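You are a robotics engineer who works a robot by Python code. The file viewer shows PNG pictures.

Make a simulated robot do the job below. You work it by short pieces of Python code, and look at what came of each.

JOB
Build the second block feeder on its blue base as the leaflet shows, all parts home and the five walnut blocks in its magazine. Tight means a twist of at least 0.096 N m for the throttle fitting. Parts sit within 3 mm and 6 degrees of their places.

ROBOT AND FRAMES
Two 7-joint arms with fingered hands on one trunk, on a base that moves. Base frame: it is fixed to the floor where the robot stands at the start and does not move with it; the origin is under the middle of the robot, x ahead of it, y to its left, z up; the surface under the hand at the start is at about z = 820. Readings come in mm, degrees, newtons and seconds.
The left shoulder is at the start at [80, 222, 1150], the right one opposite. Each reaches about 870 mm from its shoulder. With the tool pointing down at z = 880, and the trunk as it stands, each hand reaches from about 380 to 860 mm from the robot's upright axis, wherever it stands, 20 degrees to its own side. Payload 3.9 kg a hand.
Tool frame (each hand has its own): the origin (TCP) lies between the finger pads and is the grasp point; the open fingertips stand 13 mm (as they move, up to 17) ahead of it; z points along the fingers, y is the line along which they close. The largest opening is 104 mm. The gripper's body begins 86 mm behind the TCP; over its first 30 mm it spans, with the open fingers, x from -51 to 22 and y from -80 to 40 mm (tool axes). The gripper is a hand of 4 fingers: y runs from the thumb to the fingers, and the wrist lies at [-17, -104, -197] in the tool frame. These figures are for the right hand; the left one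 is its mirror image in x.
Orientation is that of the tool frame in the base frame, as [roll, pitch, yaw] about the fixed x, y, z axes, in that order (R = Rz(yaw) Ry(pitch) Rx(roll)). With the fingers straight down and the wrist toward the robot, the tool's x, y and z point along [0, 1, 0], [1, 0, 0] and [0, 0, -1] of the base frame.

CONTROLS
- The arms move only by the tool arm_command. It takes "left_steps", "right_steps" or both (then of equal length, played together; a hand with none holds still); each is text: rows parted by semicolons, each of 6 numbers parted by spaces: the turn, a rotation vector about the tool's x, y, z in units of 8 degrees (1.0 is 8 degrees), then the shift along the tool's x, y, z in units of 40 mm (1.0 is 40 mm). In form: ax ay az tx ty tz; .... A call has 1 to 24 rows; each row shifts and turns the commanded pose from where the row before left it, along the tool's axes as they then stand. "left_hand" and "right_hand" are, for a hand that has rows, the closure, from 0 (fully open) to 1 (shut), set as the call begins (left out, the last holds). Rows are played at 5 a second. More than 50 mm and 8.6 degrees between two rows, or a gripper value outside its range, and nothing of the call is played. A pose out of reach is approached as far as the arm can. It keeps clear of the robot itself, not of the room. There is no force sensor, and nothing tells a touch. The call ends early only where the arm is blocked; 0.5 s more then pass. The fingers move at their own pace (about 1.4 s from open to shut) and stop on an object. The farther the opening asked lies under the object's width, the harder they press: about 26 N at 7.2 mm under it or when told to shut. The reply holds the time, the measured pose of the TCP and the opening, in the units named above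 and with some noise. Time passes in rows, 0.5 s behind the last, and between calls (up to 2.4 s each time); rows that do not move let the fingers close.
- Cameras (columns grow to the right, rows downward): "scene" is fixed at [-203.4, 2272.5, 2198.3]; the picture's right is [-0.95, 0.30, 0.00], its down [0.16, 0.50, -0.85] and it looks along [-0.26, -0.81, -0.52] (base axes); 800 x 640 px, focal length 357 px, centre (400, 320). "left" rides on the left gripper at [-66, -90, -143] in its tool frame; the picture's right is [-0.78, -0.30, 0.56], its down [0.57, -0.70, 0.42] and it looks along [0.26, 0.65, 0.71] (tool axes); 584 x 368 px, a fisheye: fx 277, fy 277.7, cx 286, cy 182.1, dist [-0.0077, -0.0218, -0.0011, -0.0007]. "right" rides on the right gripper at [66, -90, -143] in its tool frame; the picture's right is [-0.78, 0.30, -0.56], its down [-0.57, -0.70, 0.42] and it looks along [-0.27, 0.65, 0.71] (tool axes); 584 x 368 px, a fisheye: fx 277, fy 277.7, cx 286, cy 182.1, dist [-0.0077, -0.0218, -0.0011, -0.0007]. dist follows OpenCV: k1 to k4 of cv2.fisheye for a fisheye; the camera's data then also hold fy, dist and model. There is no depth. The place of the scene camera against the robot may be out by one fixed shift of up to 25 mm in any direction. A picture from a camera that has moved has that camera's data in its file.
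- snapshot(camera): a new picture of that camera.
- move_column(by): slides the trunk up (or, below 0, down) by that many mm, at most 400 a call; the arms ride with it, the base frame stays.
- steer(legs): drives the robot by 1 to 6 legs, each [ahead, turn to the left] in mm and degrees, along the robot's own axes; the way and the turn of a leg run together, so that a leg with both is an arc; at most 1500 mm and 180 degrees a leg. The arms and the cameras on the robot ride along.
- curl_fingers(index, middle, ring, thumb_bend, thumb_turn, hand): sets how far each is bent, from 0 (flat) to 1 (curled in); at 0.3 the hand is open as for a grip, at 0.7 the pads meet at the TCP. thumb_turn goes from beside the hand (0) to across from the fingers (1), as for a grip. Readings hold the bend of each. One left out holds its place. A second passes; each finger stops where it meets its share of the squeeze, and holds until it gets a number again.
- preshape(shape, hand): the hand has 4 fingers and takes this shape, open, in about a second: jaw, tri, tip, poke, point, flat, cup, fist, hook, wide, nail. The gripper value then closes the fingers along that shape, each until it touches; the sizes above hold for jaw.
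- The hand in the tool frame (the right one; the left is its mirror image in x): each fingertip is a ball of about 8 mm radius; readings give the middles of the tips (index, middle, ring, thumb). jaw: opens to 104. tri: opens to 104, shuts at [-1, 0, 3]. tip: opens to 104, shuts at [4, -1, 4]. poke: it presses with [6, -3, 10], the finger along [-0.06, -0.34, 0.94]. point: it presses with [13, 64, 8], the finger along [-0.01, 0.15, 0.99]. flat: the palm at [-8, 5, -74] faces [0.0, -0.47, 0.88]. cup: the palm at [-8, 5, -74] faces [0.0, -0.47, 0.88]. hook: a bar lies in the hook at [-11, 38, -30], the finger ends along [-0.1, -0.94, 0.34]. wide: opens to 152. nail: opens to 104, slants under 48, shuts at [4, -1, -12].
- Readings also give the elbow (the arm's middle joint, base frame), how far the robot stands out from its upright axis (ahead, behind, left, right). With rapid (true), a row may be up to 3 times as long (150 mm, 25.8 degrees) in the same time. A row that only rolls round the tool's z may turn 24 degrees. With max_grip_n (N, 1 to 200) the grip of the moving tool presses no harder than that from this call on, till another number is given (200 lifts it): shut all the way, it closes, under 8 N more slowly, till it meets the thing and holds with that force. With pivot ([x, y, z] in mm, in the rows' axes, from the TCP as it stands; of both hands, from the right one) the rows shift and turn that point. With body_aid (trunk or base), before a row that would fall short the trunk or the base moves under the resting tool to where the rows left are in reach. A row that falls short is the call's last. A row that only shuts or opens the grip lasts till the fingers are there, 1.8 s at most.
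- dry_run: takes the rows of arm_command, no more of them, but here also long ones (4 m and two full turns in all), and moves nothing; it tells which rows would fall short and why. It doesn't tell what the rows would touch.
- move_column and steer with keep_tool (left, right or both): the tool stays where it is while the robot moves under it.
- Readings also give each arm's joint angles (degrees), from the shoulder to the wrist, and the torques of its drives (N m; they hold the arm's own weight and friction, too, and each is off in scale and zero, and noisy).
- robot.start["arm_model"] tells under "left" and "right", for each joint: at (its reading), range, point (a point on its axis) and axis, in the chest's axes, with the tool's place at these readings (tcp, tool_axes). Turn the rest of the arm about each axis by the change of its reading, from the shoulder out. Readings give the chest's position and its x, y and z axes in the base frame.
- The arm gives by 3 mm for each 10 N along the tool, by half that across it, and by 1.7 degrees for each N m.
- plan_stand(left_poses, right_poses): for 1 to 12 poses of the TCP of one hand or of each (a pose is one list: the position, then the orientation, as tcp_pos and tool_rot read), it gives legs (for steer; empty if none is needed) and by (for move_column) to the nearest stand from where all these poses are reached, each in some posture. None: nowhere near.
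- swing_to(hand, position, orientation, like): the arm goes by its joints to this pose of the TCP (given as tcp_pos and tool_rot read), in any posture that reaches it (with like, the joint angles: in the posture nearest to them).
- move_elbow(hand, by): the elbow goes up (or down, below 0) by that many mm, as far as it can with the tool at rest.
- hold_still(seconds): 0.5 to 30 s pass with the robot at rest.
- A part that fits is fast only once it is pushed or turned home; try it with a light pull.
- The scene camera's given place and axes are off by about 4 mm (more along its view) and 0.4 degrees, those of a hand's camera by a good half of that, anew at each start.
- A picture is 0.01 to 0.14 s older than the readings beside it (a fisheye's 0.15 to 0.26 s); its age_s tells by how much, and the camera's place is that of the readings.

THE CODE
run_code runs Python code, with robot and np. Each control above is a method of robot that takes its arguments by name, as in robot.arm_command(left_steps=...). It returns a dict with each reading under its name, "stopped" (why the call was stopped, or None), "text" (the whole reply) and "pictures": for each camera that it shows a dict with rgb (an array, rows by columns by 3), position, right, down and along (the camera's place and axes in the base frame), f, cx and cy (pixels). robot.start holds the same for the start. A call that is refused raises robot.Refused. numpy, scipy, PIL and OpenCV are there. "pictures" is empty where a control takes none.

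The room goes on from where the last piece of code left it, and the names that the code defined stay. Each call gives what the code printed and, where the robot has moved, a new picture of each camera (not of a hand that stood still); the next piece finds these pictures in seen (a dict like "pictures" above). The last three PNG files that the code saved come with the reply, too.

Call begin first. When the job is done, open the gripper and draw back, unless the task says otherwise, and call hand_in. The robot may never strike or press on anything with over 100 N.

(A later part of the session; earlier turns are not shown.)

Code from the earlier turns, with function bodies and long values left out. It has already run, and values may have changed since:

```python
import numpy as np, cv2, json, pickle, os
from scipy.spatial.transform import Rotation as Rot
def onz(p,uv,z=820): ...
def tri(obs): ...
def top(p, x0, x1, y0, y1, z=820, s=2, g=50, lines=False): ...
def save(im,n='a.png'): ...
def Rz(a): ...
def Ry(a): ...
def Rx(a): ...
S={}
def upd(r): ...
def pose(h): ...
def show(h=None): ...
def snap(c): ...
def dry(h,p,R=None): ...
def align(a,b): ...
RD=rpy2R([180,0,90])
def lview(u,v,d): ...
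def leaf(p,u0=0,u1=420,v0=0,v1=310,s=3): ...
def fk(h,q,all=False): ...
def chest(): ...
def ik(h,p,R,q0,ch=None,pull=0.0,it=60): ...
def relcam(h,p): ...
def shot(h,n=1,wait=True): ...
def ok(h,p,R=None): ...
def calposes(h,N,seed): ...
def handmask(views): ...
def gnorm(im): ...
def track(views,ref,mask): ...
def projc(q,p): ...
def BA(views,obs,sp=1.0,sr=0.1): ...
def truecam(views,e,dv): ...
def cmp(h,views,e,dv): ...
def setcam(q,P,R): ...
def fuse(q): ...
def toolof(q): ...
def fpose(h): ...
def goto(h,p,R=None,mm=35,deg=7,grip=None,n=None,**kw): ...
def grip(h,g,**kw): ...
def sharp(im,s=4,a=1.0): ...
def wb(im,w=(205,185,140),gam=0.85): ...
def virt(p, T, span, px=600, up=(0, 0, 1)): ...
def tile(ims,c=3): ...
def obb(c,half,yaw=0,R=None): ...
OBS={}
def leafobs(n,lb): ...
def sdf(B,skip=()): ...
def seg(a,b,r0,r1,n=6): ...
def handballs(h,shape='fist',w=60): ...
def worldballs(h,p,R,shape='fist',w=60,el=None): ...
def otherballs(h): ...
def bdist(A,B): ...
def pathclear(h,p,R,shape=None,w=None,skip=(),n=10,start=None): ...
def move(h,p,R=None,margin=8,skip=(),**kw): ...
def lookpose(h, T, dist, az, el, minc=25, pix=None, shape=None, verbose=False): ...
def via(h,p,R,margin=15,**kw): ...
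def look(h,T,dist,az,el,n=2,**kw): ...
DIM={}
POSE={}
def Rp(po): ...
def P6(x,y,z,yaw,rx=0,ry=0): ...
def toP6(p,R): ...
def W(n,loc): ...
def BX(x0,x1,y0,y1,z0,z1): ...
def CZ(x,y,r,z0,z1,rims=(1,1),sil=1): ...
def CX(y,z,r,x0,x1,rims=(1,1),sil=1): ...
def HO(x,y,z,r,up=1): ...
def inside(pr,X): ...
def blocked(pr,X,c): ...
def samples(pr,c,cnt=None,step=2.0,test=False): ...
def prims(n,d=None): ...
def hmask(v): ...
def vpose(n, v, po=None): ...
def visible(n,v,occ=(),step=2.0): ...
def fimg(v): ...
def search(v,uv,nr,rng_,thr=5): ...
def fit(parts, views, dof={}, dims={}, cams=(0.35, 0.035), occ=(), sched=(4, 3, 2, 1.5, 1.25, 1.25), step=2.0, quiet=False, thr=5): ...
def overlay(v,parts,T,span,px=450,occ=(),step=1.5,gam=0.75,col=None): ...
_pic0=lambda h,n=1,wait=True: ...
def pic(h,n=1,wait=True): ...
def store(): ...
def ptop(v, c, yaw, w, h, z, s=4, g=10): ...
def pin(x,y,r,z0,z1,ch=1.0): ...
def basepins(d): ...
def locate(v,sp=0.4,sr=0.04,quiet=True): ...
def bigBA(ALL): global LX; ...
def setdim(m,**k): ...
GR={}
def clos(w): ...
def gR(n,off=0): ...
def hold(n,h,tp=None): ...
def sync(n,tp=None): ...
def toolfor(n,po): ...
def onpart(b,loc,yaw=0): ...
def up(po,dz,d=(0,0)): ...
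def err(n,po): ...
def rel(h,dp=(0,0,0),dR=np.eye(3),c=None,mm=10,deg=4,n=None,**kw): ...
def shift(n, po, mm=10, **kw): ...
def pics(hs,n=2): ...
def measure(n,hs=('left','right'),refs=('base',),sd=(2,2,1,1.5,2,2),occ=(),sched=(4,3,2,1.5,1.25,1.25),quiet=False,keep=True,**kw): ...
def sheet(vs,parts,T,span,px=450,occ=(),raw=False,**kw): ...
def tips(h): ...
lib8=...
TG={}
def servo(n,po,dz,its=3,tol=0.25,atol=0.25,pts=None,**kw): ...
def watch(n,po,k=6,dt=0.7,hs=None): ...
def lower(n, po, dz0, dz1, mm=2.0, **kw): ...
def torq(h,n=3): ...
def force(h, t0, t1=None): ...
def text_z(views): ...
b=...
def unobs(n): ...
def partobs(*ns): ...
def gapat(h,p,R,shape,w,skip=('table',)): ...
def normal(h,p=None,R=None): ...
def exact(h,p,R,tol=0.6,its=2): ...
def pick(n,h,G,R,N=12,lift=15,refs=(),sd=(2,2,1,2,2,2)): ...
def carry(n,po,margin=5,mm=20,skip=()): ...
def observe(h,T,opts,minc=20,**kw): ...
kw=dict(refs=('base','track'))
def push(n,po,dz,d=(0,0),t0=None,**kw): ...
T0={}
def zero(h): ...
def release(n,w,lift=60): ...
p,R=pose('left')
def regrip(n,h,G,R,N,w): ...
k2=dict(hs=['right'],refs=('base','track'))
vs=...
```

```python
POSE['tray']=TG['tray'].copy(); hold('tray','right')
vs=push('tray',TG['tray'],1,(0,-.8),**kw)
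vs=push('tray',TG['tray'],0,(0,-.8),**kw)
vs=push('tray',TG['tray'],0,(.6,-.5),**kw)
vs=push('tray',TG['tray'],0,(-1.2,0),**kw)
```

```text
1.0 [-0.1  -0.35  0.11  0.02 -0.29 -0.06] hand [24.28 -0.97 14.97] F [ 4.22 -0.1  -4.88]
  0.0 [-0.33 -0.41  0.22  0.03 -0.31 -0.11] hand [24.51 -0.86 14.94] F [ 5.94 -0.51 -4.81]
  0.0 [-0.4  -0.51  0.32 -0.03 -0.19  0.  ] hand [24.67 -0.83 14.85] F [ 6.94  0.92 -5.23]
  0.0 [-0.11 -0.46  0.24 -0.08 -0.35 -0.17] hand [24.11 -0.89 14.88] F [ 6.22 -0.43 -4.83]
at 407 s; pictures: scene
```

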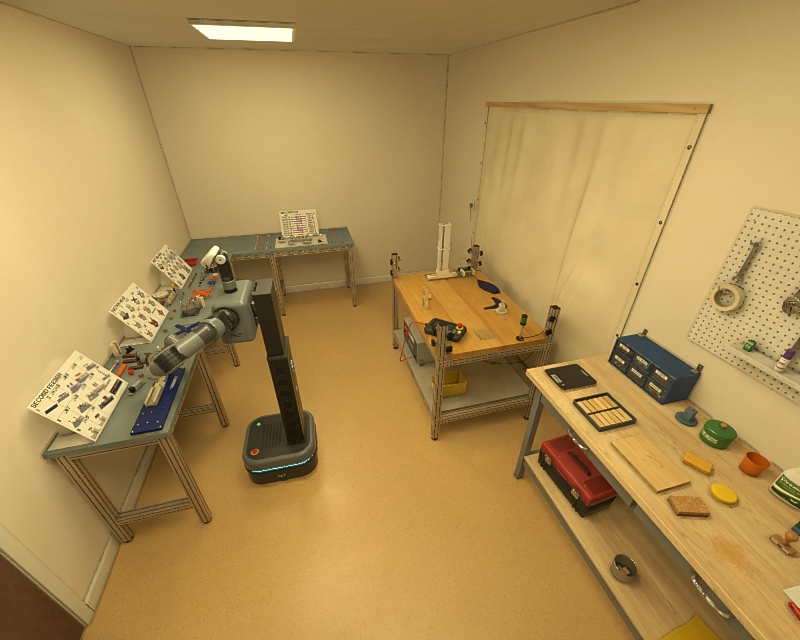

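```python
for d in((.6,1.5),(0,1.2),(0,1.0),(0,.8)):
    vs=push('tray',TG['tray'],0,d,**kw)
    if vs[0]['F'][0]<0 or err('tray',TG['tray'])[2]>1.2: break
```

```text
0.0 [ 0.01 -0.29 -0.02  0.07 -0.56 -0.19] hand [23.93 -0.85 15.1 ] F [ 4.64 -0.44 -4.63]
  0.0 [-0.28 -0.29  0.04  0.03 -0.41 -0.11] hand [24.42 -1.16 15.34] F [ 0.06 -0.17 -7.41]
  0.0 [-0.25 -0.39  0.09 -0.12 -0.12  0.09] hand [24.21 -2.09 15.22] F [-0.83 -0.02 -8.56]
at 410 s; pictures: scene
```

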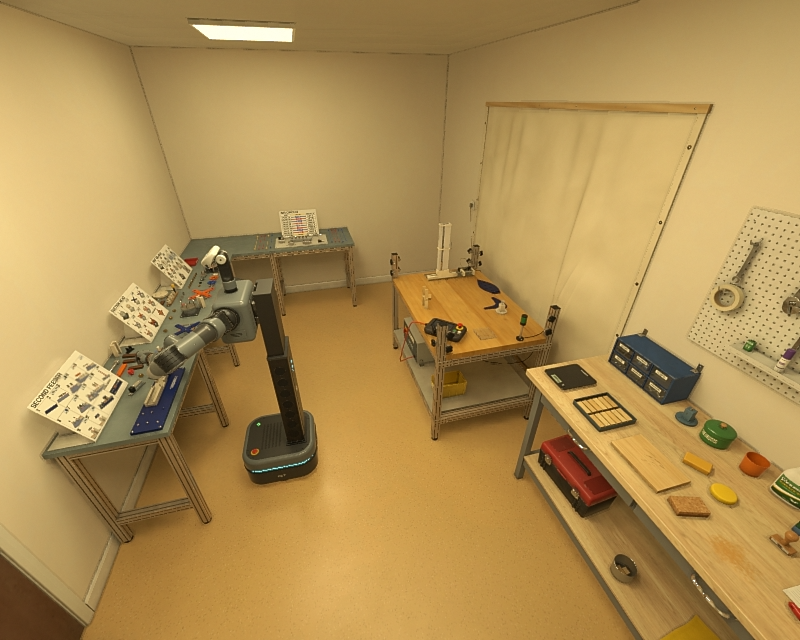

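```python
rel('right',[0,0,-4],mm=2); grip('right',clos(54)); del GR['tray']; POSE['tray']=TG['tray'].copy()
regrip('tray','right',W('tray',[28,-.5,14.5]),gR('tray'),6,54); upd(robot.hold_still(seconds=1.5)); tips('right')
for dz in(0,-1.5,-1.5): vs=push('tray',TG['tray'],dz,**kw)
```

```text
right w 34.9 [[9.5, 25.1, 3.6], [-11.2, 24.6, 4.1], [-30.2, -5.9, -64.2], [-0.1, -27.2, 2.6]] [0.57, 0.57, 1.0, 0.56, 1.0]
  0.0 [-0.05 -0.34  0.07  0.12  0.04  0.17] hand [26.85 -2.03 16.26] F [ 1.15 -0.37 -0.29]
 -1.5 [-0.29 -0.49  0.28 -0.09  0.08  0.2 ] hand [27.21 -2.24 16.43] F [-0.36 -0.01 -1.65]
 -1.5 [-0.39 -0.65  0.46 -0.22 -0.6  -0.26] hand [27.56 -2.44 16.82] F [-1.07  2.38 -4.89]
at 423 s; pictures: scene, right
```

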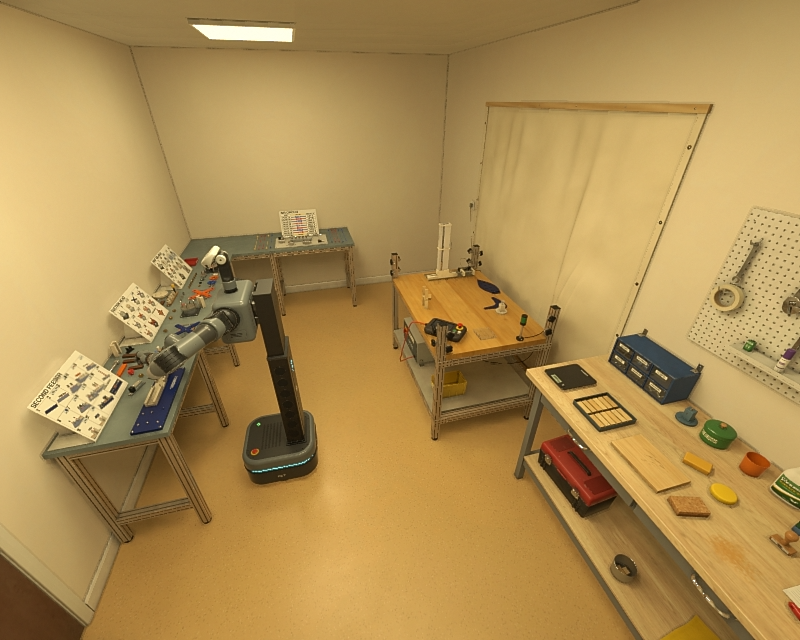

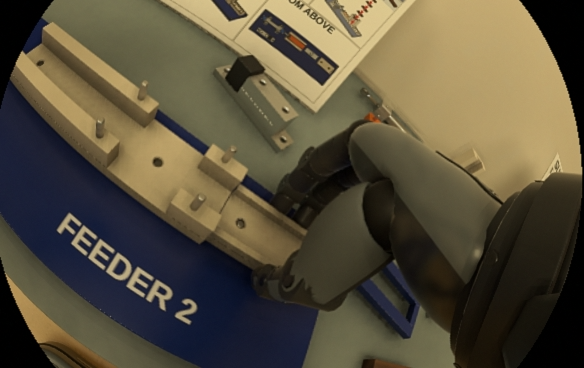

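```python
for dz in(-1.5,-1.5,-1.5):
    vs=push('tray',TG['tray'],dz,**kw)
    if err('tray',TG['tray'])[2]>1.5: break
```

```text
-1.5 [-0.43 -0.55  0.35 -0.1  -0.39 -0.19] hand [28.09 -2.56 18.31] F [ 1.16  1.23 -7.51]
 -1.5 [-0.52 -0.55  0.35 -0.13  0.29  0.16] hand [28.02 -2.85 20.15] F [-0.17  0.79 -6.26]
 -1.5 [-1.3   0.03  6.18 -2.92 -0.59 -0.99] hand [27.8  -2.43 20.9 ] F [-0.43 -0.5   4.52]
at 426 s; pictures: scene, right
```

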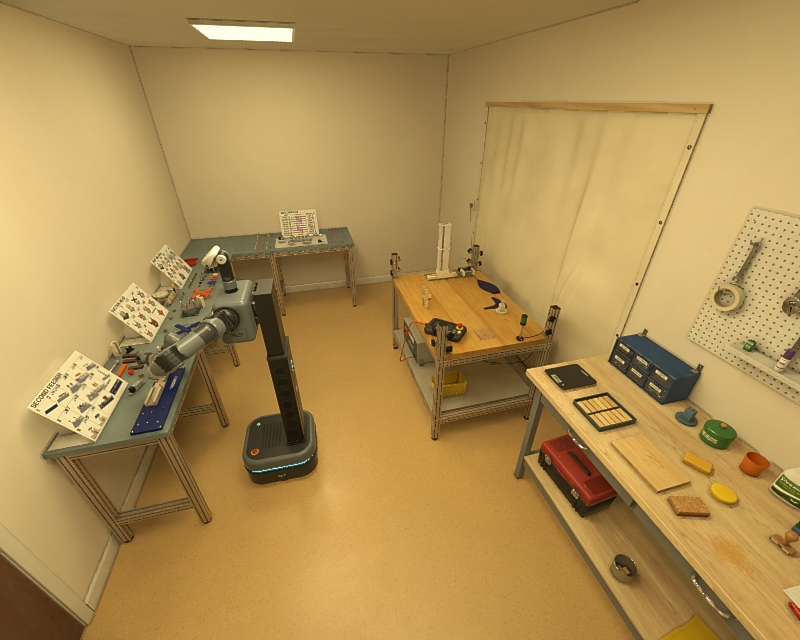

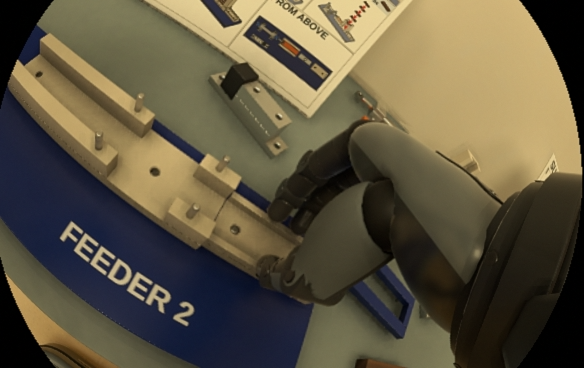

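```python
vs=measure('tray',quiet=True,**kw); print(err('tray',TG['tray']))
rel('right',Rp(TG['tray'])@[.8,0,-6.5],mm=1.5)
grip('right',clos(54)); del GR['tray']; POSE['tray']=TG['tray'].copy(); upd(robot.hold_still(seconds=.5))
vs=measure('tray',sd=(1,1,3,1,2,2),**kw); print(err('tray',TG['tray']))
sheet(vs,['tray','base','track'],W('tray',[15,0,0]),150,600)
```

```text
[-1.26  0.17  5.89 -3.08 -0.93 -1.13]
tray [634.88 384.98 836.22 -92.45   0.05   0.03] leaf [100, 24]
[-0.22 -0.43  0.22 -0.09  0.04  0.05]
at 430 s; pictures: scene, right, a.png
```

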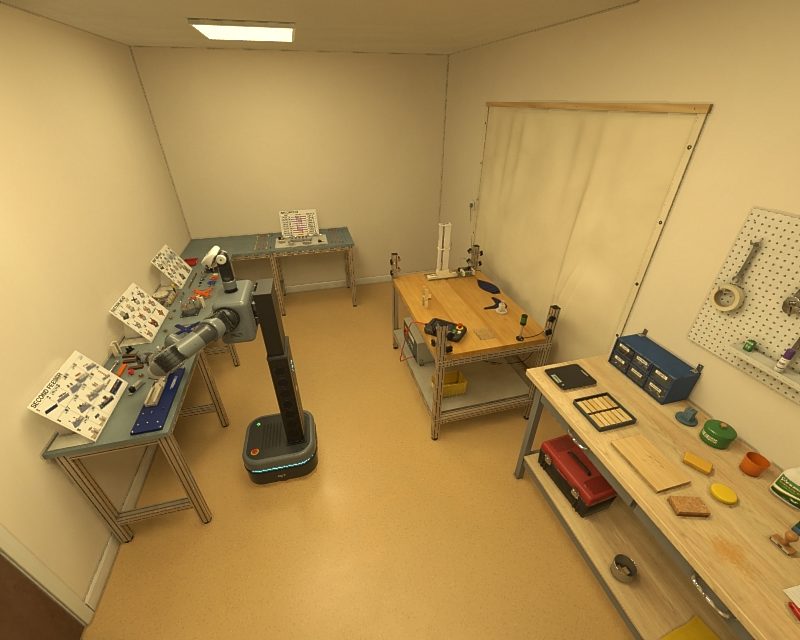

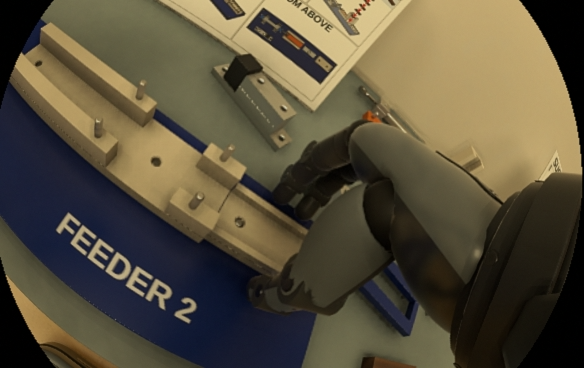

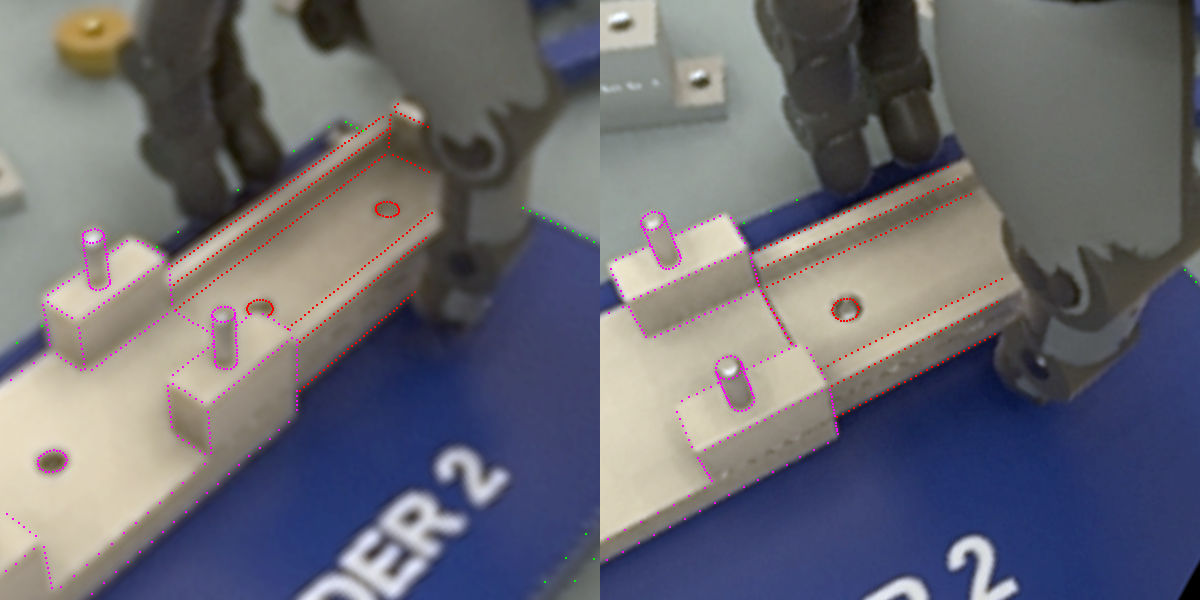

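```python
lib16 = r'''
def press(n,po,F=24,step=4,mx=22,verbose=True):
    h=GR[n][0]; d=0; out=[]
    while d<mx:
        rel(h,[0,0,-step],mm=2); d+=step; f=force(h,T0[h]); out.append((d,f.round(1).tolist(),round(float(fpose(h)[0][2]),1)))
        if f[2]>=F: break
    if verbose: print('press',out)
    return d
def tug(n,po,d=3.5,**kw):
    h=GR[n][0]; vs=measure(n,quiet=True,sd=(1,1,3,1.5,2,2),**kw); e0=err(n,po); z0=fpose(h)[0][2]; f0=force(h,T0[h])
    rel(h,[0,0,d],mm=1.5); vs=measure(n,quiet=True,sd=(1,1,3,1.5,2,2),**kw); e=err(n,po)
    print('tug: before',e0,f0,'\n     after ',e,force(h,T0[h]),'part rose %.1f, hand rose %.1f'%(e[2]-e0[2],fpose(h)[0][2]-z0))
    rel(h,[0,0,-d],mm=1.5); return e[2]-e0[2]
'''
open('lib16.py','w').write(lib16); exec(lib16)
rel('right',[0,0,12]); regrip('tray','right',W('tray',[28,0,13.8]),gR('tray'),10,54); tips('right')
tug('tray',TG['tray'],**kw)
grip('right',None,max_grip_n=200); d=press('tray',TG['tray']); rel('right',[0,0,d-1],mm=3); grip('right',None,max_grip_n=10)
tug('tray',TG['tray'],**kw)
```

```text
right w 33.5 [[9.0, 24.9, 3.7], [-10.5, 24.2, 3.7], [-30.2, -5.0, -64.3], [-0.5, -26.3, 2.5]] [0.57, 0.57, 1.0, 0.56, 1.0]
tug: before [-0.29 -0.42  0.2  -0.06 -0.36 -0.13] [3.16 0.25 0.29] 
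     after  [-0.11 -0.43  0.23 -0.01 -0.54 -0.35] [ 2.64  0.33 -4.18] part rose 0.0, hand rose 1.3
press [(4, [1.5, -0.0, 5.9], 848.6), (8, [0.1, -1.8, 13.4], 849.4), (12, [-0.1, -2.8, 19.7], 848.9), (16, [-0.7, -3.8, 26.0], 848.1)]
tug: before [-0.14 -0.59  0.52 -0.21  0.08  0.12] [ 3.53 -0.66  2.39] 
     after  [ 0.52 -0.47  0.23  0.1   0.24  0.26] [ 5.15  0.68 -2.84] part rose -0.3, hand rose -0.2
at 447 s; pictures: scene, right
```

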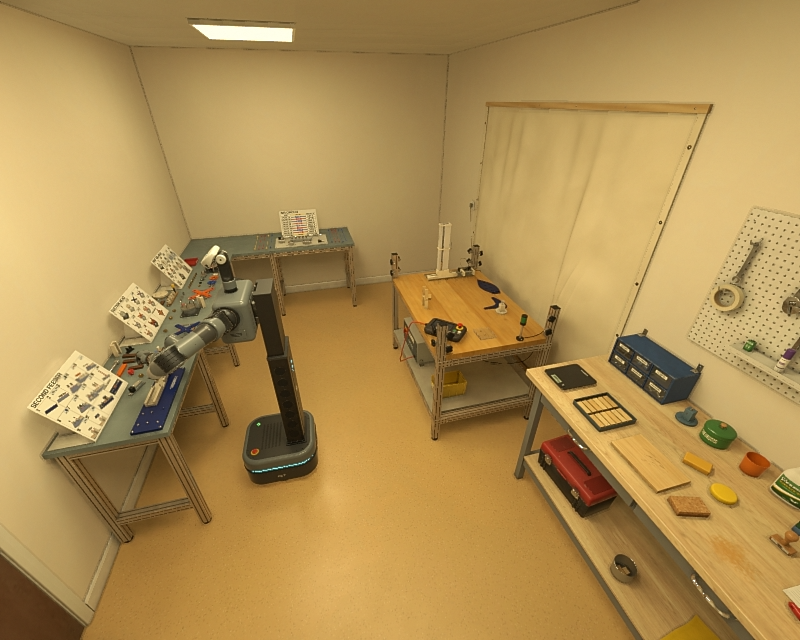

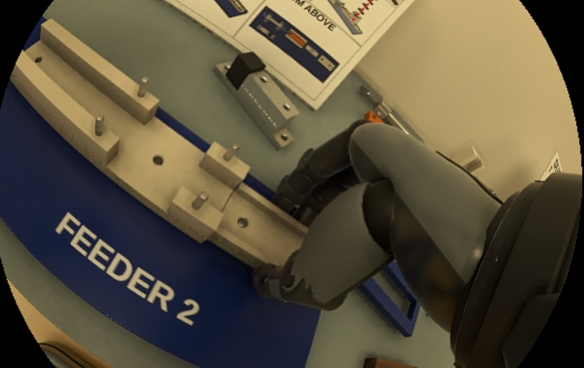

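```python
release('tray',56); vs=measure('tray',sd=(1,1,1,1,1,1),**kw); print(err('tray',TG['tray'])); partobs('tray')
move('left',[640,790,1060],Rz(-25)@Rx(-15)@RD)
grip('right',clos(66)); G=W('track',[66,0,19]); move('right',G+[0,0,60],gR('track'))
regrip('track','right',G,gR('track'),200,66); tips('right')
k3=dict(refs=('base','tray'))
d=press('track',TG['track'],mx=16); rel('right',[0,0,d-.5],mm=3); grip('right',None,max_grip_n=10)
tug('track',TG['track'],**k3)
release('track',68,90); vs=measure('track',sd=(1,1,1,1,1,1),**k3); partobs('track'); store()
```

```text
tray [634.68 385.34 836.75 -92.29   0.04   0.44] leaf [102, 62]
[-0.57 -0.64  0.75 -0.1   0.44  0.21]
right w 40.5 [[8.9, 29.7, 3.7], [-11.2, 29.9, 3.2], [-29.7, -5.8, -62.1], [0.4, -30.9, 2.4]] [0.53, 0.54, 1.0, 0.59, 1.0]
press [(4, [-1.0, -1.7, 5.5], 853.9), (8, [-1.9, -2.2, 13.6], 853.8), (12, [-3.1, -3.2, 18.2], 854.1), (16, [-1.8, -4.0, 25.2], 853.7)]
tug: before [-0.05 -0.38  1.12 -0.25 -0.12  0.05] [ 0.11  1.17 -0.24] 
     after  [-0.08 -0.42  1.18 -0.32  0.02  0.1 ] [-0.08  2.27 -6.04] part rose 0.1, hand rose -0.2
track [643.64 582.86 836.68 -92.39  -0.06  -0.01] leaf [94, 121]
at 475 s; pictures: scene, right, left
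```

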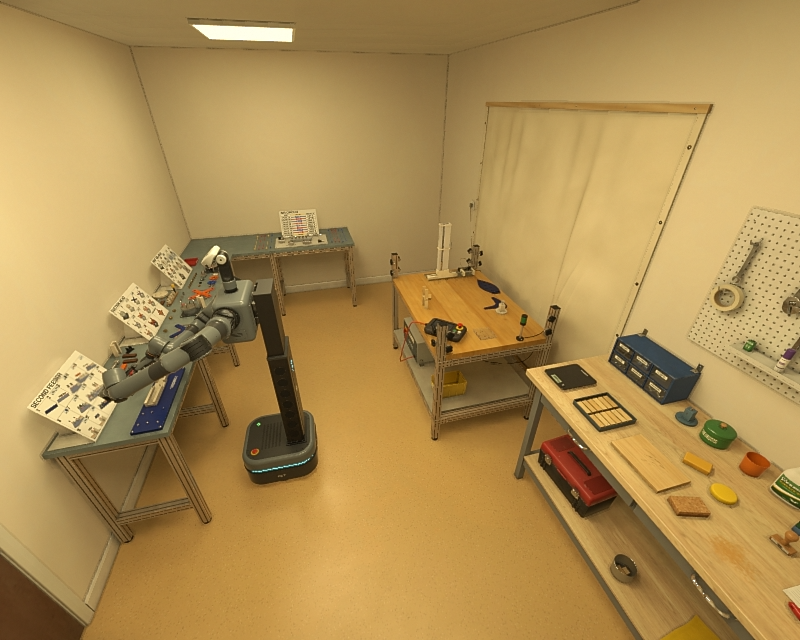

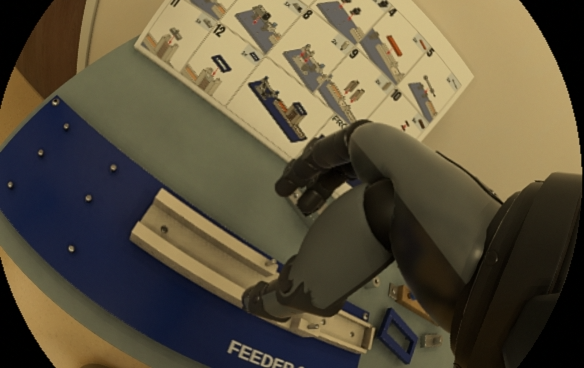

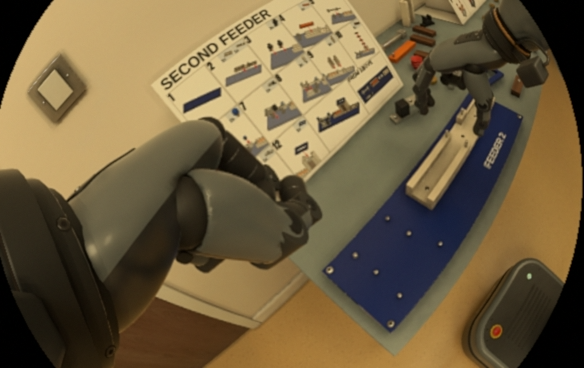

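```python
move('right',[610,250,1130],RD); move('left',[630,640,1140],RD)
upd(robot.preshape(shape='fist',hand='right')); show()
upd(robot.steer(legs=[[0,-84],[900,0],[0,86]])); show()
OBS['suct']=obb([628,-410,880],[68,68,60],-2.3); OBS['post2']=obb([548,-492,875],[30,30,55]); OBS['cross2']=obb([590,-705,838],[95,95,20]); OBS['rack2']=obb([802,-700,850],[22,145,35],-2.3); OBS['shaft']=obb([798,-800,890],[15,15,70]); OBS['disc']=obb([915,-785,840],[60,80,22]); OBS['low']=obb([830,-600,838],[150,130,18])
print(via('right',np.array([800,-700,1100.]),RD) is not None); a=pic('right',2); b=pic('left',2)
save(np.vstack([wb(top(a,700,1020,-900,-350,s=2.2)),wb(top(b,450,800,-750,-200,s=2.2))]))
```

```text
DRY: left hand would fall short: row 3, 4 (row 3: joint 2, 7 at its end (1 is at the shoulder); short by 9.0 mm and 2.0 degrees; another posture of the arm reaches the last pose; with body_aid the robot looks for a place from which the rows are in reach)
Traceback (most recent call last):
  File "code60", line 2, in <module>
    move('right',[610,250,1130],RD); move('left',[630,640,1140],RD)
                                     ~~~~^^^^^^^^^^^^^^^^^^^^^^^^^^
Exception: out of reach
at 478 s; pictures: scene, right
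```

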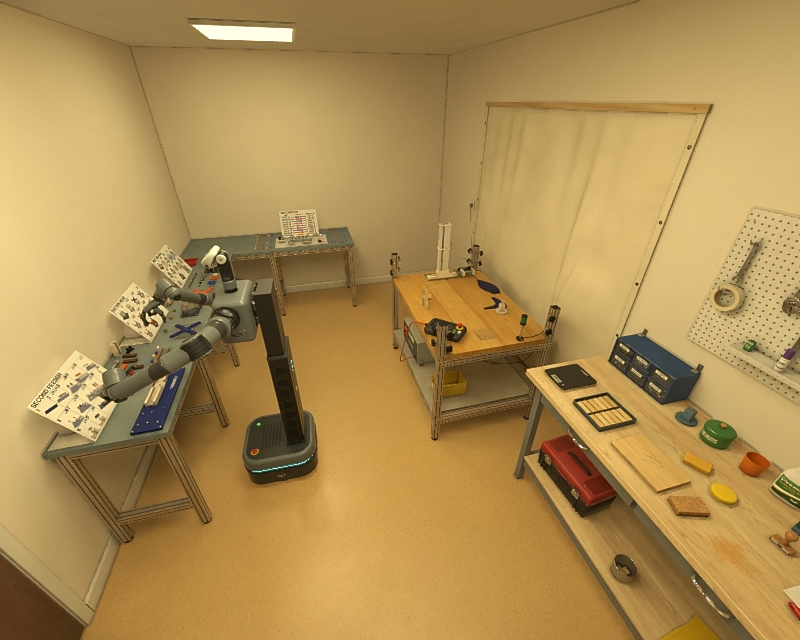

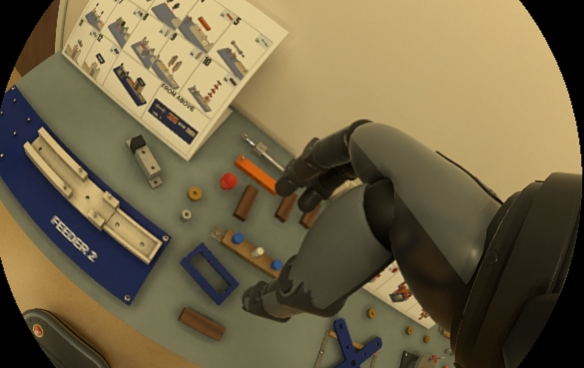

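```python
show('left'); p,R=pose('left'); move('left',p+[20,0,50],R)
normal('left',[660,700,1140],RD)
upd(robot.preshape(shape='fist',hand='right')); show()
upd(robot.steer(legs=[[0,-84],[900,0],[0,86]])); show()
OBS['suct']=obb([628,-410,880],[68,68,60],-2.3); OBS['post2']=obb([548,-492,875],[30,30,55]); OBS['cross2']=obb([590,-705,838],[95,95,20]); OBS['rack2']=obb([802,-700,850],[22,145,35],-2.3); OBS['shaft']=obb([798,-800,890],[15,15,70]); OBS['disc']=obb([915,-785,840],[60,80,22]); OBS['low']=obb([830,-600,838],[150,130,18])
print(via('right',np.array([800,-700,1100.]),RD) is not None); a=pic('right',2); b=pic('left',2)
save(np.vstack([wb(top(a,700,1020,-900,-350,s=2.2)),wb(top(b,450,800,-750,-200,s=2.2))]))
```

```text
left [639.2, 791.1, 1060.7] [179.6, 15.0, 64.9] w 0.0 q [22.7, 108.0, -47.4, 96.5, -32.5, 40.1, 136.8] elb [244.4, 929.4, 1345.9]
base [101.0, 441.0, -4.4] chest [103.2, 438.5, 1268.3] t 477.8
left [659.2, 699.2, 1140.6] [-179.9, 0.2, 90.1] w 0.0 q [26.0, 94.0, -19.8, 131.0, 67.1, -68.3, 57.4] elb [278.5, 930.9, 1298.5]
right [610.5, 250.9, 1131.2] [-179.9, -0.1, 89.8] w 0.0 q [33.7, 43.0, -23.6, 133.2, 36.9, -104.9, 50.2] elb [322.2, 25.6, 1109.6]
base [101.0, 441.0, -4.4] chest [103.0, 438.2, 1269.2] t 483.3
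left [666.1, -182.8, 1140.2] [-179.9, 0.1, 92.0] w 0.0 q [25.9, 94.1, -19.7, 131.0, 67.1, -68.3, 57.4] elb [278.4, 36.6, 1299.0]
right [631.5, -634.5, 1130.4] [-179.8, -0.1, 92.2] w 0.0 q [33.5, 43.0, -23.4, 133.3, 37.1, -104.7, 49.8] elb [352.2, -869.4, 1108.7]
base [116.9, -463.6, -2.6] chest [118.3, -463.8, 1269.1] t 495.5
True
at 499 s; pictures: scene, right, left, a.png
```

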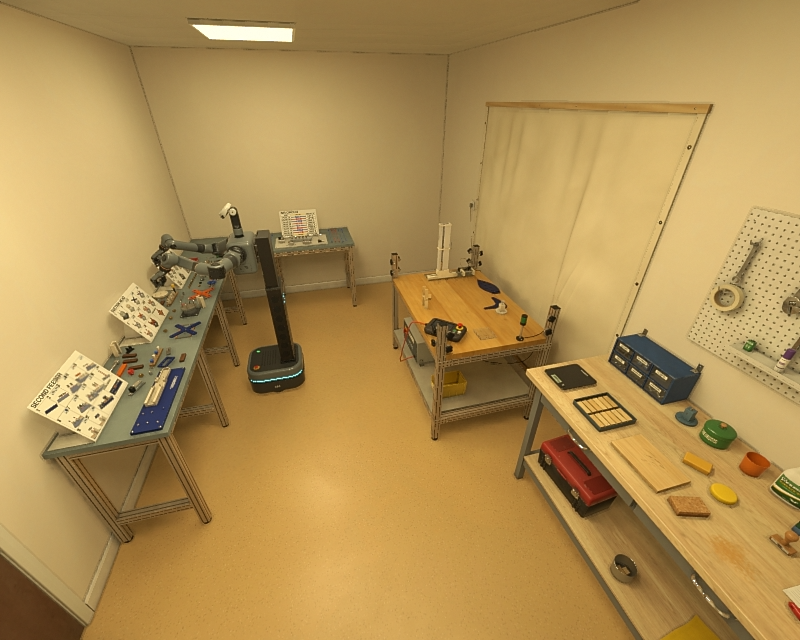

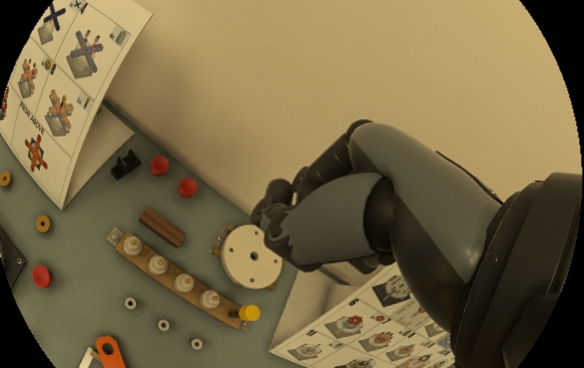

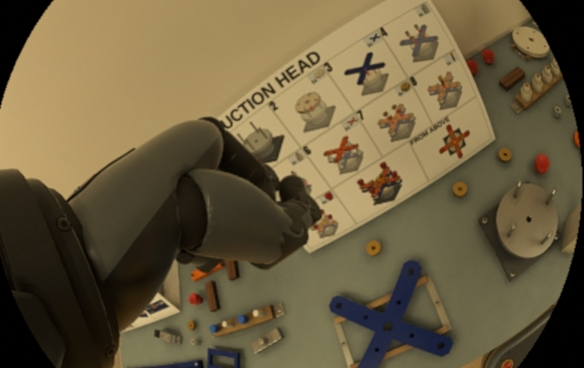

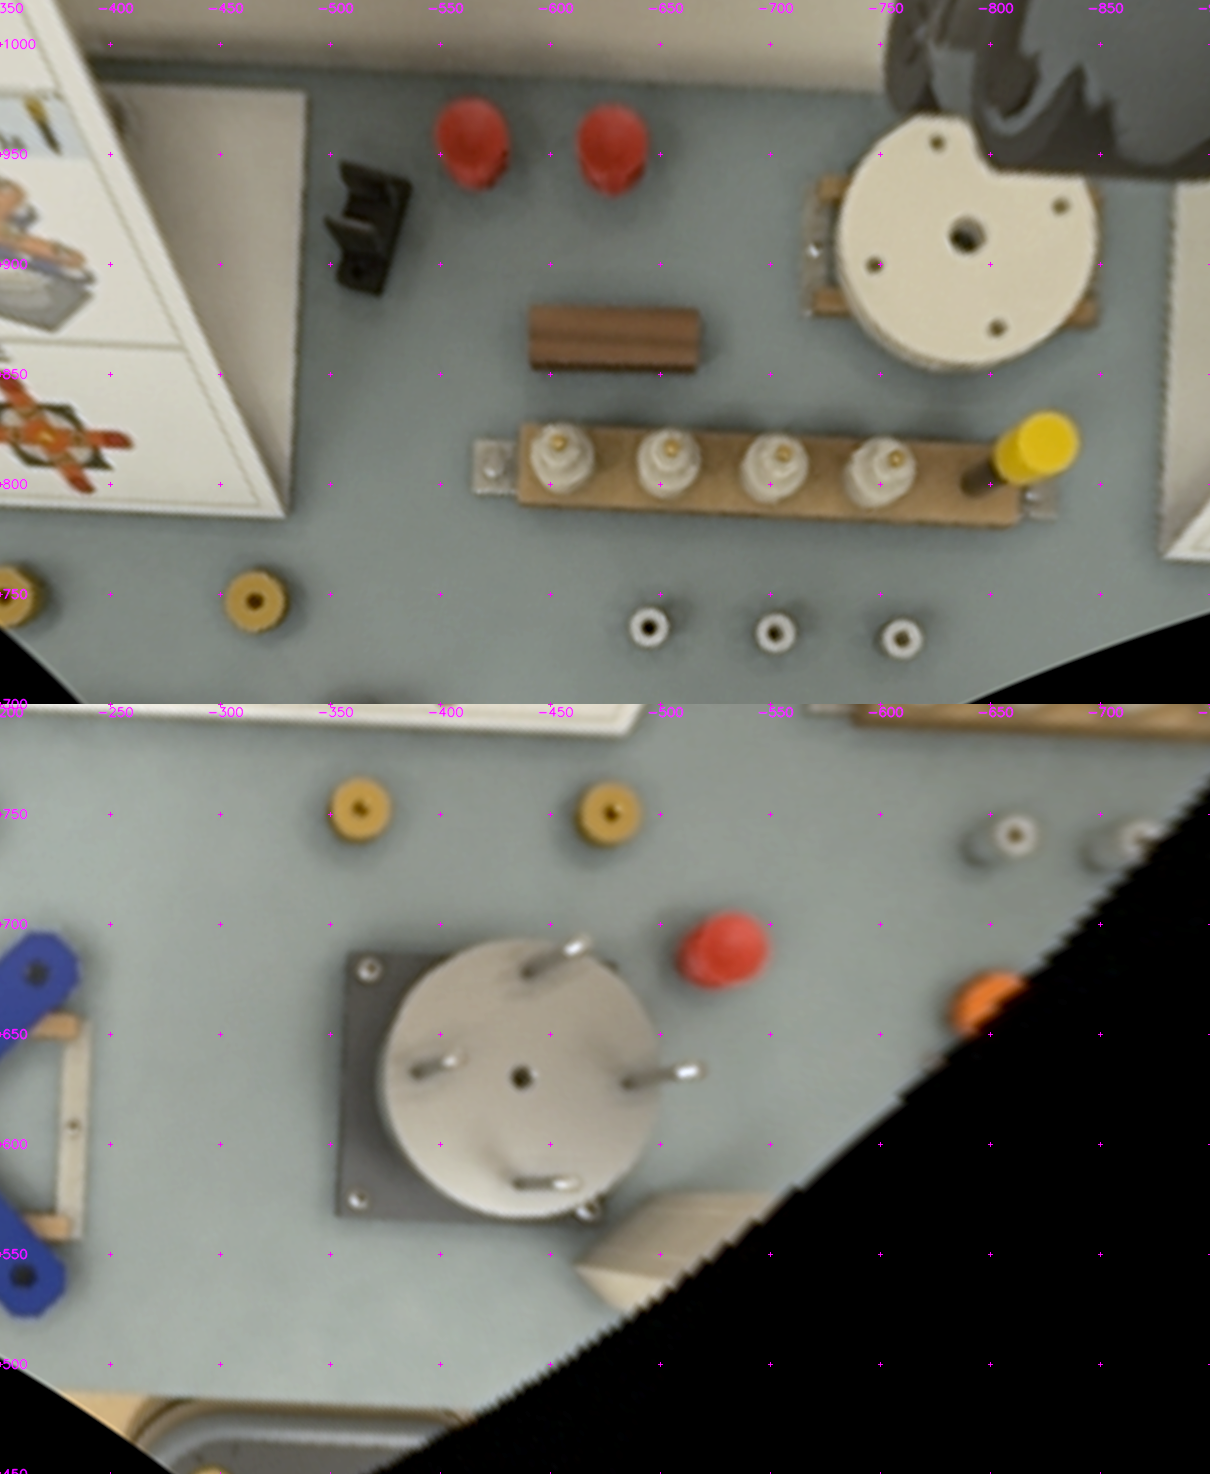

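```python
leafobs('leaf2',np.array([803,-63,820.]))
OBS['leaf2foot']=obb([890,-277,822],[97,212,3],-2.3); OBS['leaf2back']=obb([968,-280,950],[20,212,130],-2.3)
del OBS['low']; OBS['cupa']=obb([944,-569,838],[16,16,18]); OBS['cupb']=obb([941,-628,838],[16,16,18]); OBS['cupc']=obb([686,-520,838],[16,16,18]); OBS['clip2']=obb([912,-521,840],[28,12,20],-13); OBS['block5']=obb([864,-629,827],[13,38,7.5]); OBS['bushes']=obb([735,-700,830],[12,70,10])
move('right',[720,-700,1100],RD)
upd(robot.steer(legs=[[80,0]])); show()
V4=[]
for T,d,az,el in [([912,-521,835],230,230,60),([912,-521,835],230,250,45),([912,-521,835],250,265,75),([912,-521,835],240,215,40),([912,-521,835],230,255,30)]:
    v=look('right',T,d,az,el,n=4,minc=22)
    if v: v['T']=T; V4.append(v)
save(tile([wb(virt(v,v['T'],80,450)['rgb'],gam=.45) for v in V4],3))
```

```text
left [746.6, -188.2, 1138.9] [-179.8, 0.1, 92.1] w 0.0 q [26.0, 94.0, -19.7, 131.0, 67.1, -68.4, 57.3] elb [357.4, 31.7, 1299.0]
right [801.7, -703.4, 1098.6] [-179.9, 0.1, 90.1] w 0.0 q [35.2, 45.2, -22.1, 114.5, 37.7, -91.2, 40.0] elb [437.9, -880.6, 1119.3]
base [199.9, -469.6, -2.3] chest [200.2, -468.0, 1269.6] t 501.4
no pose for [912, -521, 835] 230 250 45
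no pose for [912, -521, 835] 230 255 30
at 511 s; pictures: scene, right, left, a.png
```

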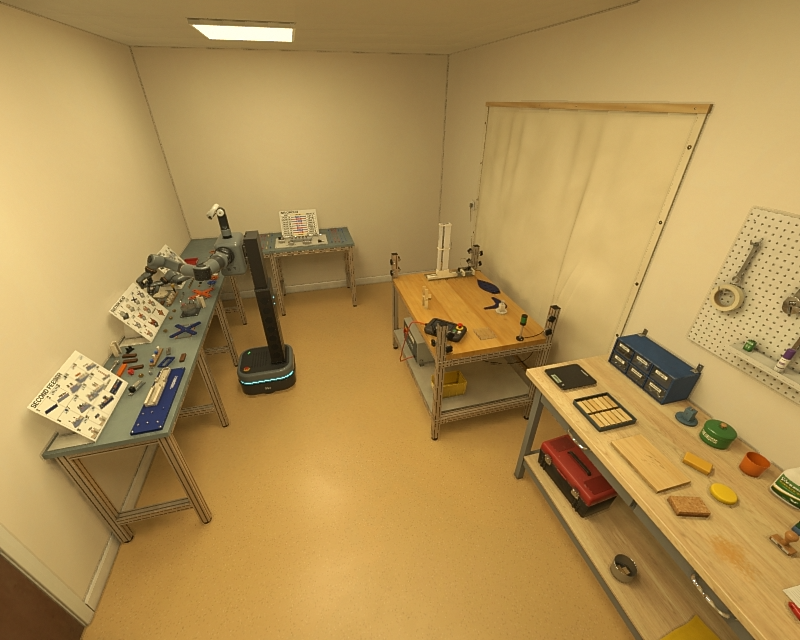

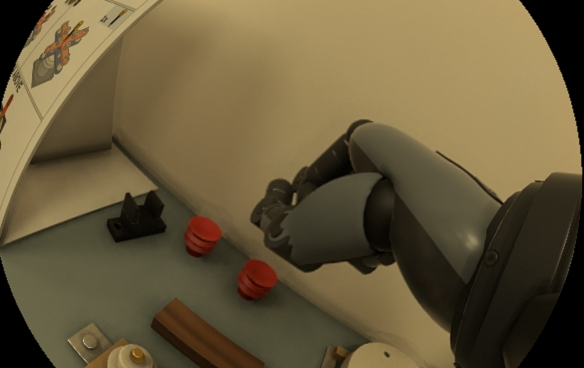

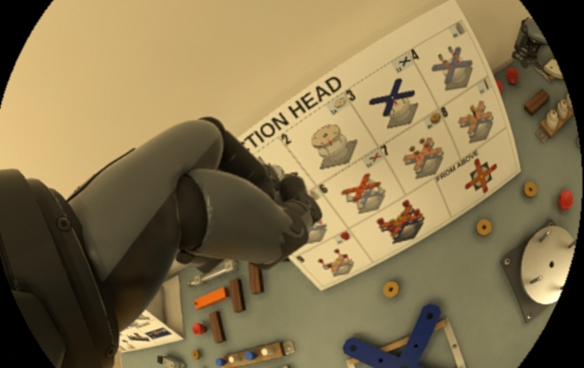

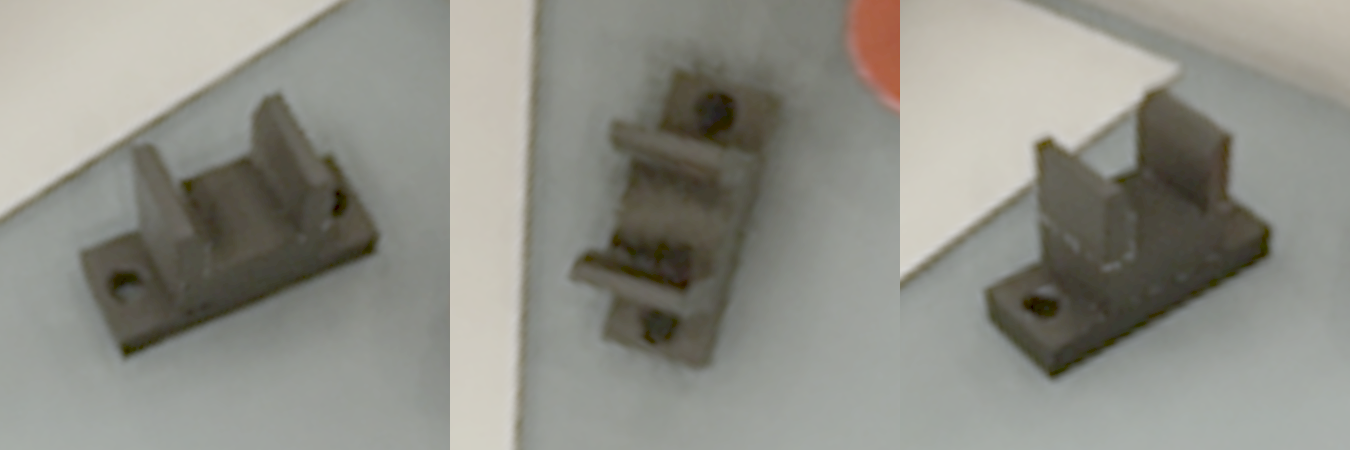

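```python
mod3 = r'''
MODEL['clip']=lambda d:[BX(-d.W/2,d.W/2,-d.L/2,d.L/2,0,d.f),BX(-d.W/2,d.W/2,-d.s,d.s,d.f,d.sh),BX(-d.W/2,d.W/2,d.i,d.o,d.sh,d.H),BX(-d.W/2,d.W/2,-d.i,-d.o,d.sh,d.H),HO(0,20.05,d.f,d.hr),HO(0,-20.05,d.f,d.hr)]
'''
open('mod3.py','w').write(mod3); exec(mod3)
lib8=lib8.replace("(wb(v['rgb'],gam=0.8))","(wb(v['rgb'],gam=GAM[0]))").replace("I3=np.eye(3)\n","I3=np.eye(3); GAM=globals().get('GAM',[0.8])\n"); open('lib8.py','w').write(lib8); _p=pic; exec(lib8)
GAM[0]=0.55
setdim('clip',W=20,L=54,f=7,s=14,sh=19,i=9.5,o=13.5,H=37,hr=3.2); POSE['clip2']=P6(912,-521,820,-103); POSE['block5']=P6(864,-629,820,-90.5)
V4b=V4+[a]
fit(['clip2','block5'],V4b,dof={'clip2':[3,3,.5,4,0,0],'block5':[3,3,.5,3,0,0]},dims={'clip':{k:2 for k in DIM['clip']}},sched=(5,4,3,3,2,1.5,1.25,1.25),step=1.2,thr=3)
sheet(V4,['clip2'],W('clip2',[0,0,17]),70,450,raw=True,gam=.45)
```

```text
clip2 [ 913.05 -521.28  819.83 -105.66    0.      0.  ] sd [0.24 0.24 0.33 0.15 0.   0.  ] n 1596 inl 0.64
block5 [ 863.32 -629.75  820.19  -91.14    0.      0.  ] sd [0.22 0.21 0.28 0.11 0.   0.  ] n 591 inl 0.96
clip {'W': 19.7, 'L': 51.81, 'f': 7.41, 's': 13.66, 'sh': 17.89, 'i': 9.77, 'o': 14.01, 'H': 33.66, 'hr': 3.71}
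at 511 s; pictures: a.png
```

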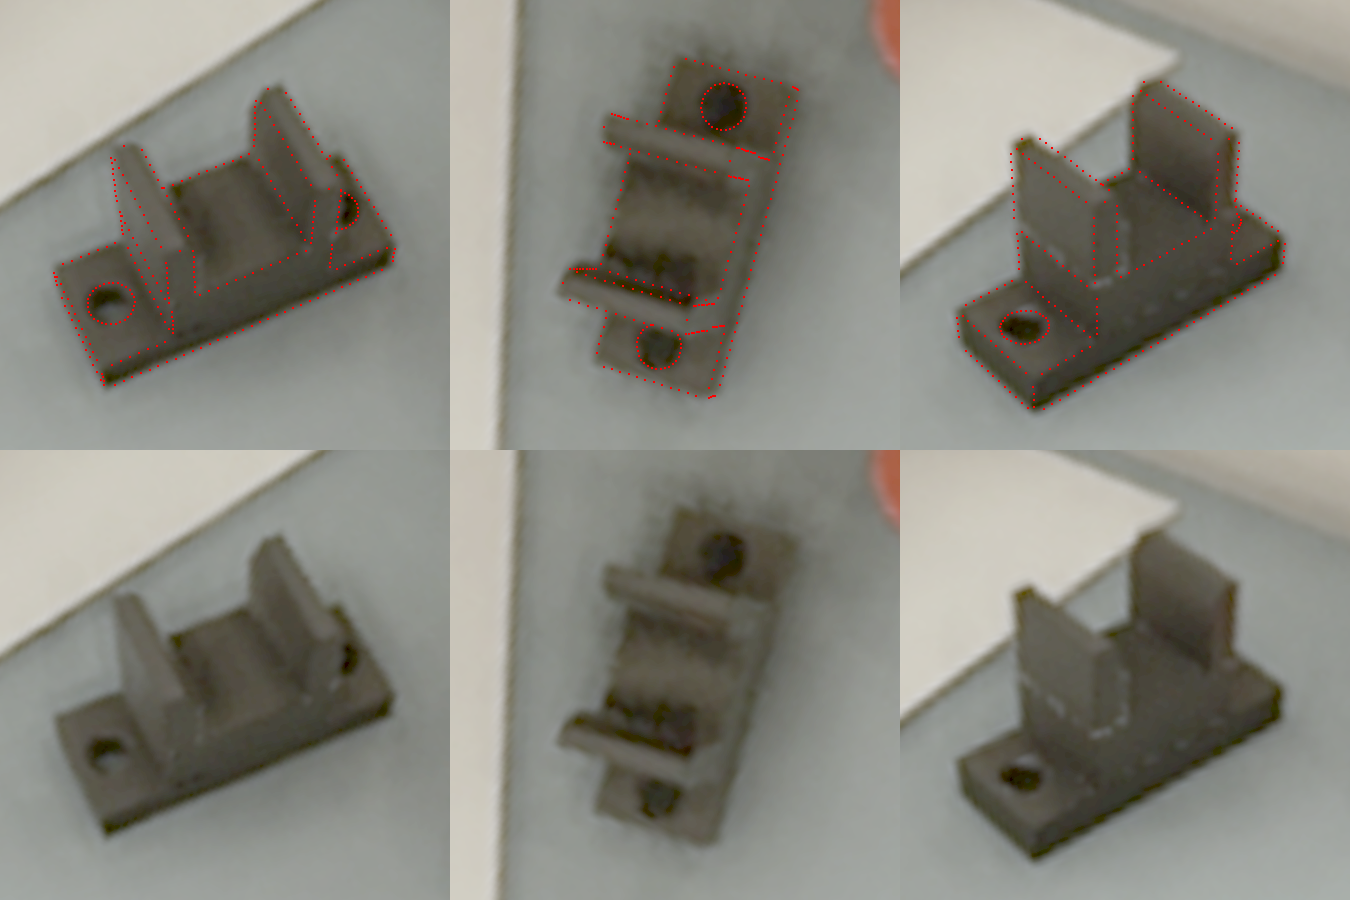

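```python
DIM['clip'].update(i=8.8,o=13.4,s=13.4,H=34.,hr=3.3,W=20.,L=52.)
v=V4[2]; print('back panel corner',onz(v,(112,143),822),'foot corner',onz(v,(158,188),822),'sheet corner',onz(v,(1,244),821), onz(a,(62,208),821),tri([(a,(153,14)),(b,(432,1))]))
OBS['leaf2back']=obb([965,-278,950],[20,140,130],-2.3)
del OBS['clip2']; partobs('block5')
for name,off,z,shape,w in(('B+',90,15.5,'tri',34),('A',0,27,'tip',42),('A12',-12,27,'tip',42),('A+12',12,27,'tip',42)):
    for lx,ly in((0,0),(10,0),(20,0),(0,10),(0,-10),(0,-18)):
        R=gR('clip2',off)@Rx(lx)@Ry(ly); G=W('clip2',[0,0,z]); q,e,m,el=ik('right',G,R,S['right_joint angles'],pull=.3)
        print(name,lx,ly,gapat('right',G,R,shape,w),gapat('right',G+[0,0,45],R,shape,w),'ik',round(e,1),round(m),R[:,2])
```

```text
back panel corner [ 980.61 -395.74  822.  ] foot corner [ 977.18 -489.58  822.  ] sheet corner [ 791.15 -480.21  821.  ] [ 788.26 -479.43  821.  ] (array([ 926.54, -488.76, 1068.96]), [17.2903961736219, 11.649238867391439])
B+ 0 0 (0.2, 'leaf2foot') (6.9, 'leaf2') ik 199.8 0 [ 0.  0. -1.]
B+ 10 0 (-2.0, 'leaf2foot') (-2.5, 'leaf2') ik 187.8 0 [-0.05 -0.17 -0.98]
B+ 20 0 (-5.2, 'leaf2foot') (-14.1, 'leaf2') ik 69.5 4 [-0.09 -0.33 -0.94]
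B+ 0 10 (1.7, 'leaf2foot') (4.4, 'wall') ik 297.1 0 [-0.17  0.05 -0.98]
B+ 0 -10 (-1.0, 'leaf2foot') (-3.2, 'leaf2') ik 99.6 0 [ 0.17 -0.05 -0.98]
B+ 0 -18 (-1.7, 'leaf2foot') (-10.0, 'leaf2') ik 0.0 28 [ 0.3  -0.08 -0.95]
A 0 0 (-7.3, 'leaf2') (-4.5, 'leaf2') ik 0.0 28 [ 0. -0. -1.]
A 10 0 (-7.3, 'leaf2') (-0.4, 'leaf2') ik 0.0 27 [-0.17  0.05 -0.98]
A 20 0 (-26.6, 'leaf2') (-4.1, 'leaf2') ik 22.5 30 [-0.33  0.09 -0.94]
A 0 10 (8.1, 'cupa') (11.7, 'leaf2') ik 0.0 32 [ 0.05  0.17 -0.98]
A 0 -10 (-30.6, 'leaf2') (-24.4, 'leaf2') ik 0.0 23 [-0.05 -0.17 -0.98]
A 0 -18 (-41.7, 'leaf2') (-40.7, 'leaf2') ik 0.7 15 [-0.08 -0.3  -0.95]
A12 0 0 (-17.6, 'leaf2') (-10.7, 'leaf2') ik 0.0 23 [ 0. -0. -1.]
A12 10 0 (-22.4, 'leaf2') (-5.1, 'leaf2') ik 0.0 24 [-0.15  0.08 -0.98]
A12 20 0 (-32.0, 'leaf2') (-17.5, 'leaf2') ik 21.6 28 [-0.3   0.16 -0.94]
A12 0 10 (4.8, 'leaf2') (4.7, 'leaf2') ik 0.0 27 [ 0.08  0.15 -0.98]
A12 0 -10 (-40.6, 'leaf2') (-31.0, 'leaf2') ik 0.2 16 [-0.08 -0.15 -0.98]
A12 0 -18 (-49.7, 'leaf2') (-46.4, 'leaf2') ik 29.2 0 [-0.14 -0.27 -0.95]
A+12 0 0 (1.9, 'leaf2') (0.4, 'leaf2') ik 0.0 33 [ 0. -0. -1.]
A+12 10 0 (2.0, 'leaf2') (0.8, 'leaf2') ik 0.0 31 [-0.17  0.01 -0.98]
A+12 20 0 (-13.9, 'leaf2') (2.7, 'leaf2') ik 23.1 29 [-0.34  0.02 -0.94]
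A+12 0 10 (7.6, 'cupa') (17.0, 'leaf2') ik 0.0 37 [ 0.01  0.17 -0.98]
A+12 0 -10 (-20.3, 'leaf2') (-17.4, 'leaf2') ik 0.0 28 [-0.01 -0.17 -0.98]
A+12 0 -18 (-35.6, 'leaf2') (-32.7, 'leaf2') ik 0.0 24 [-0.02 -0.31 -0.95]
at 511 s; pictures: none, as the robot has not moved
```

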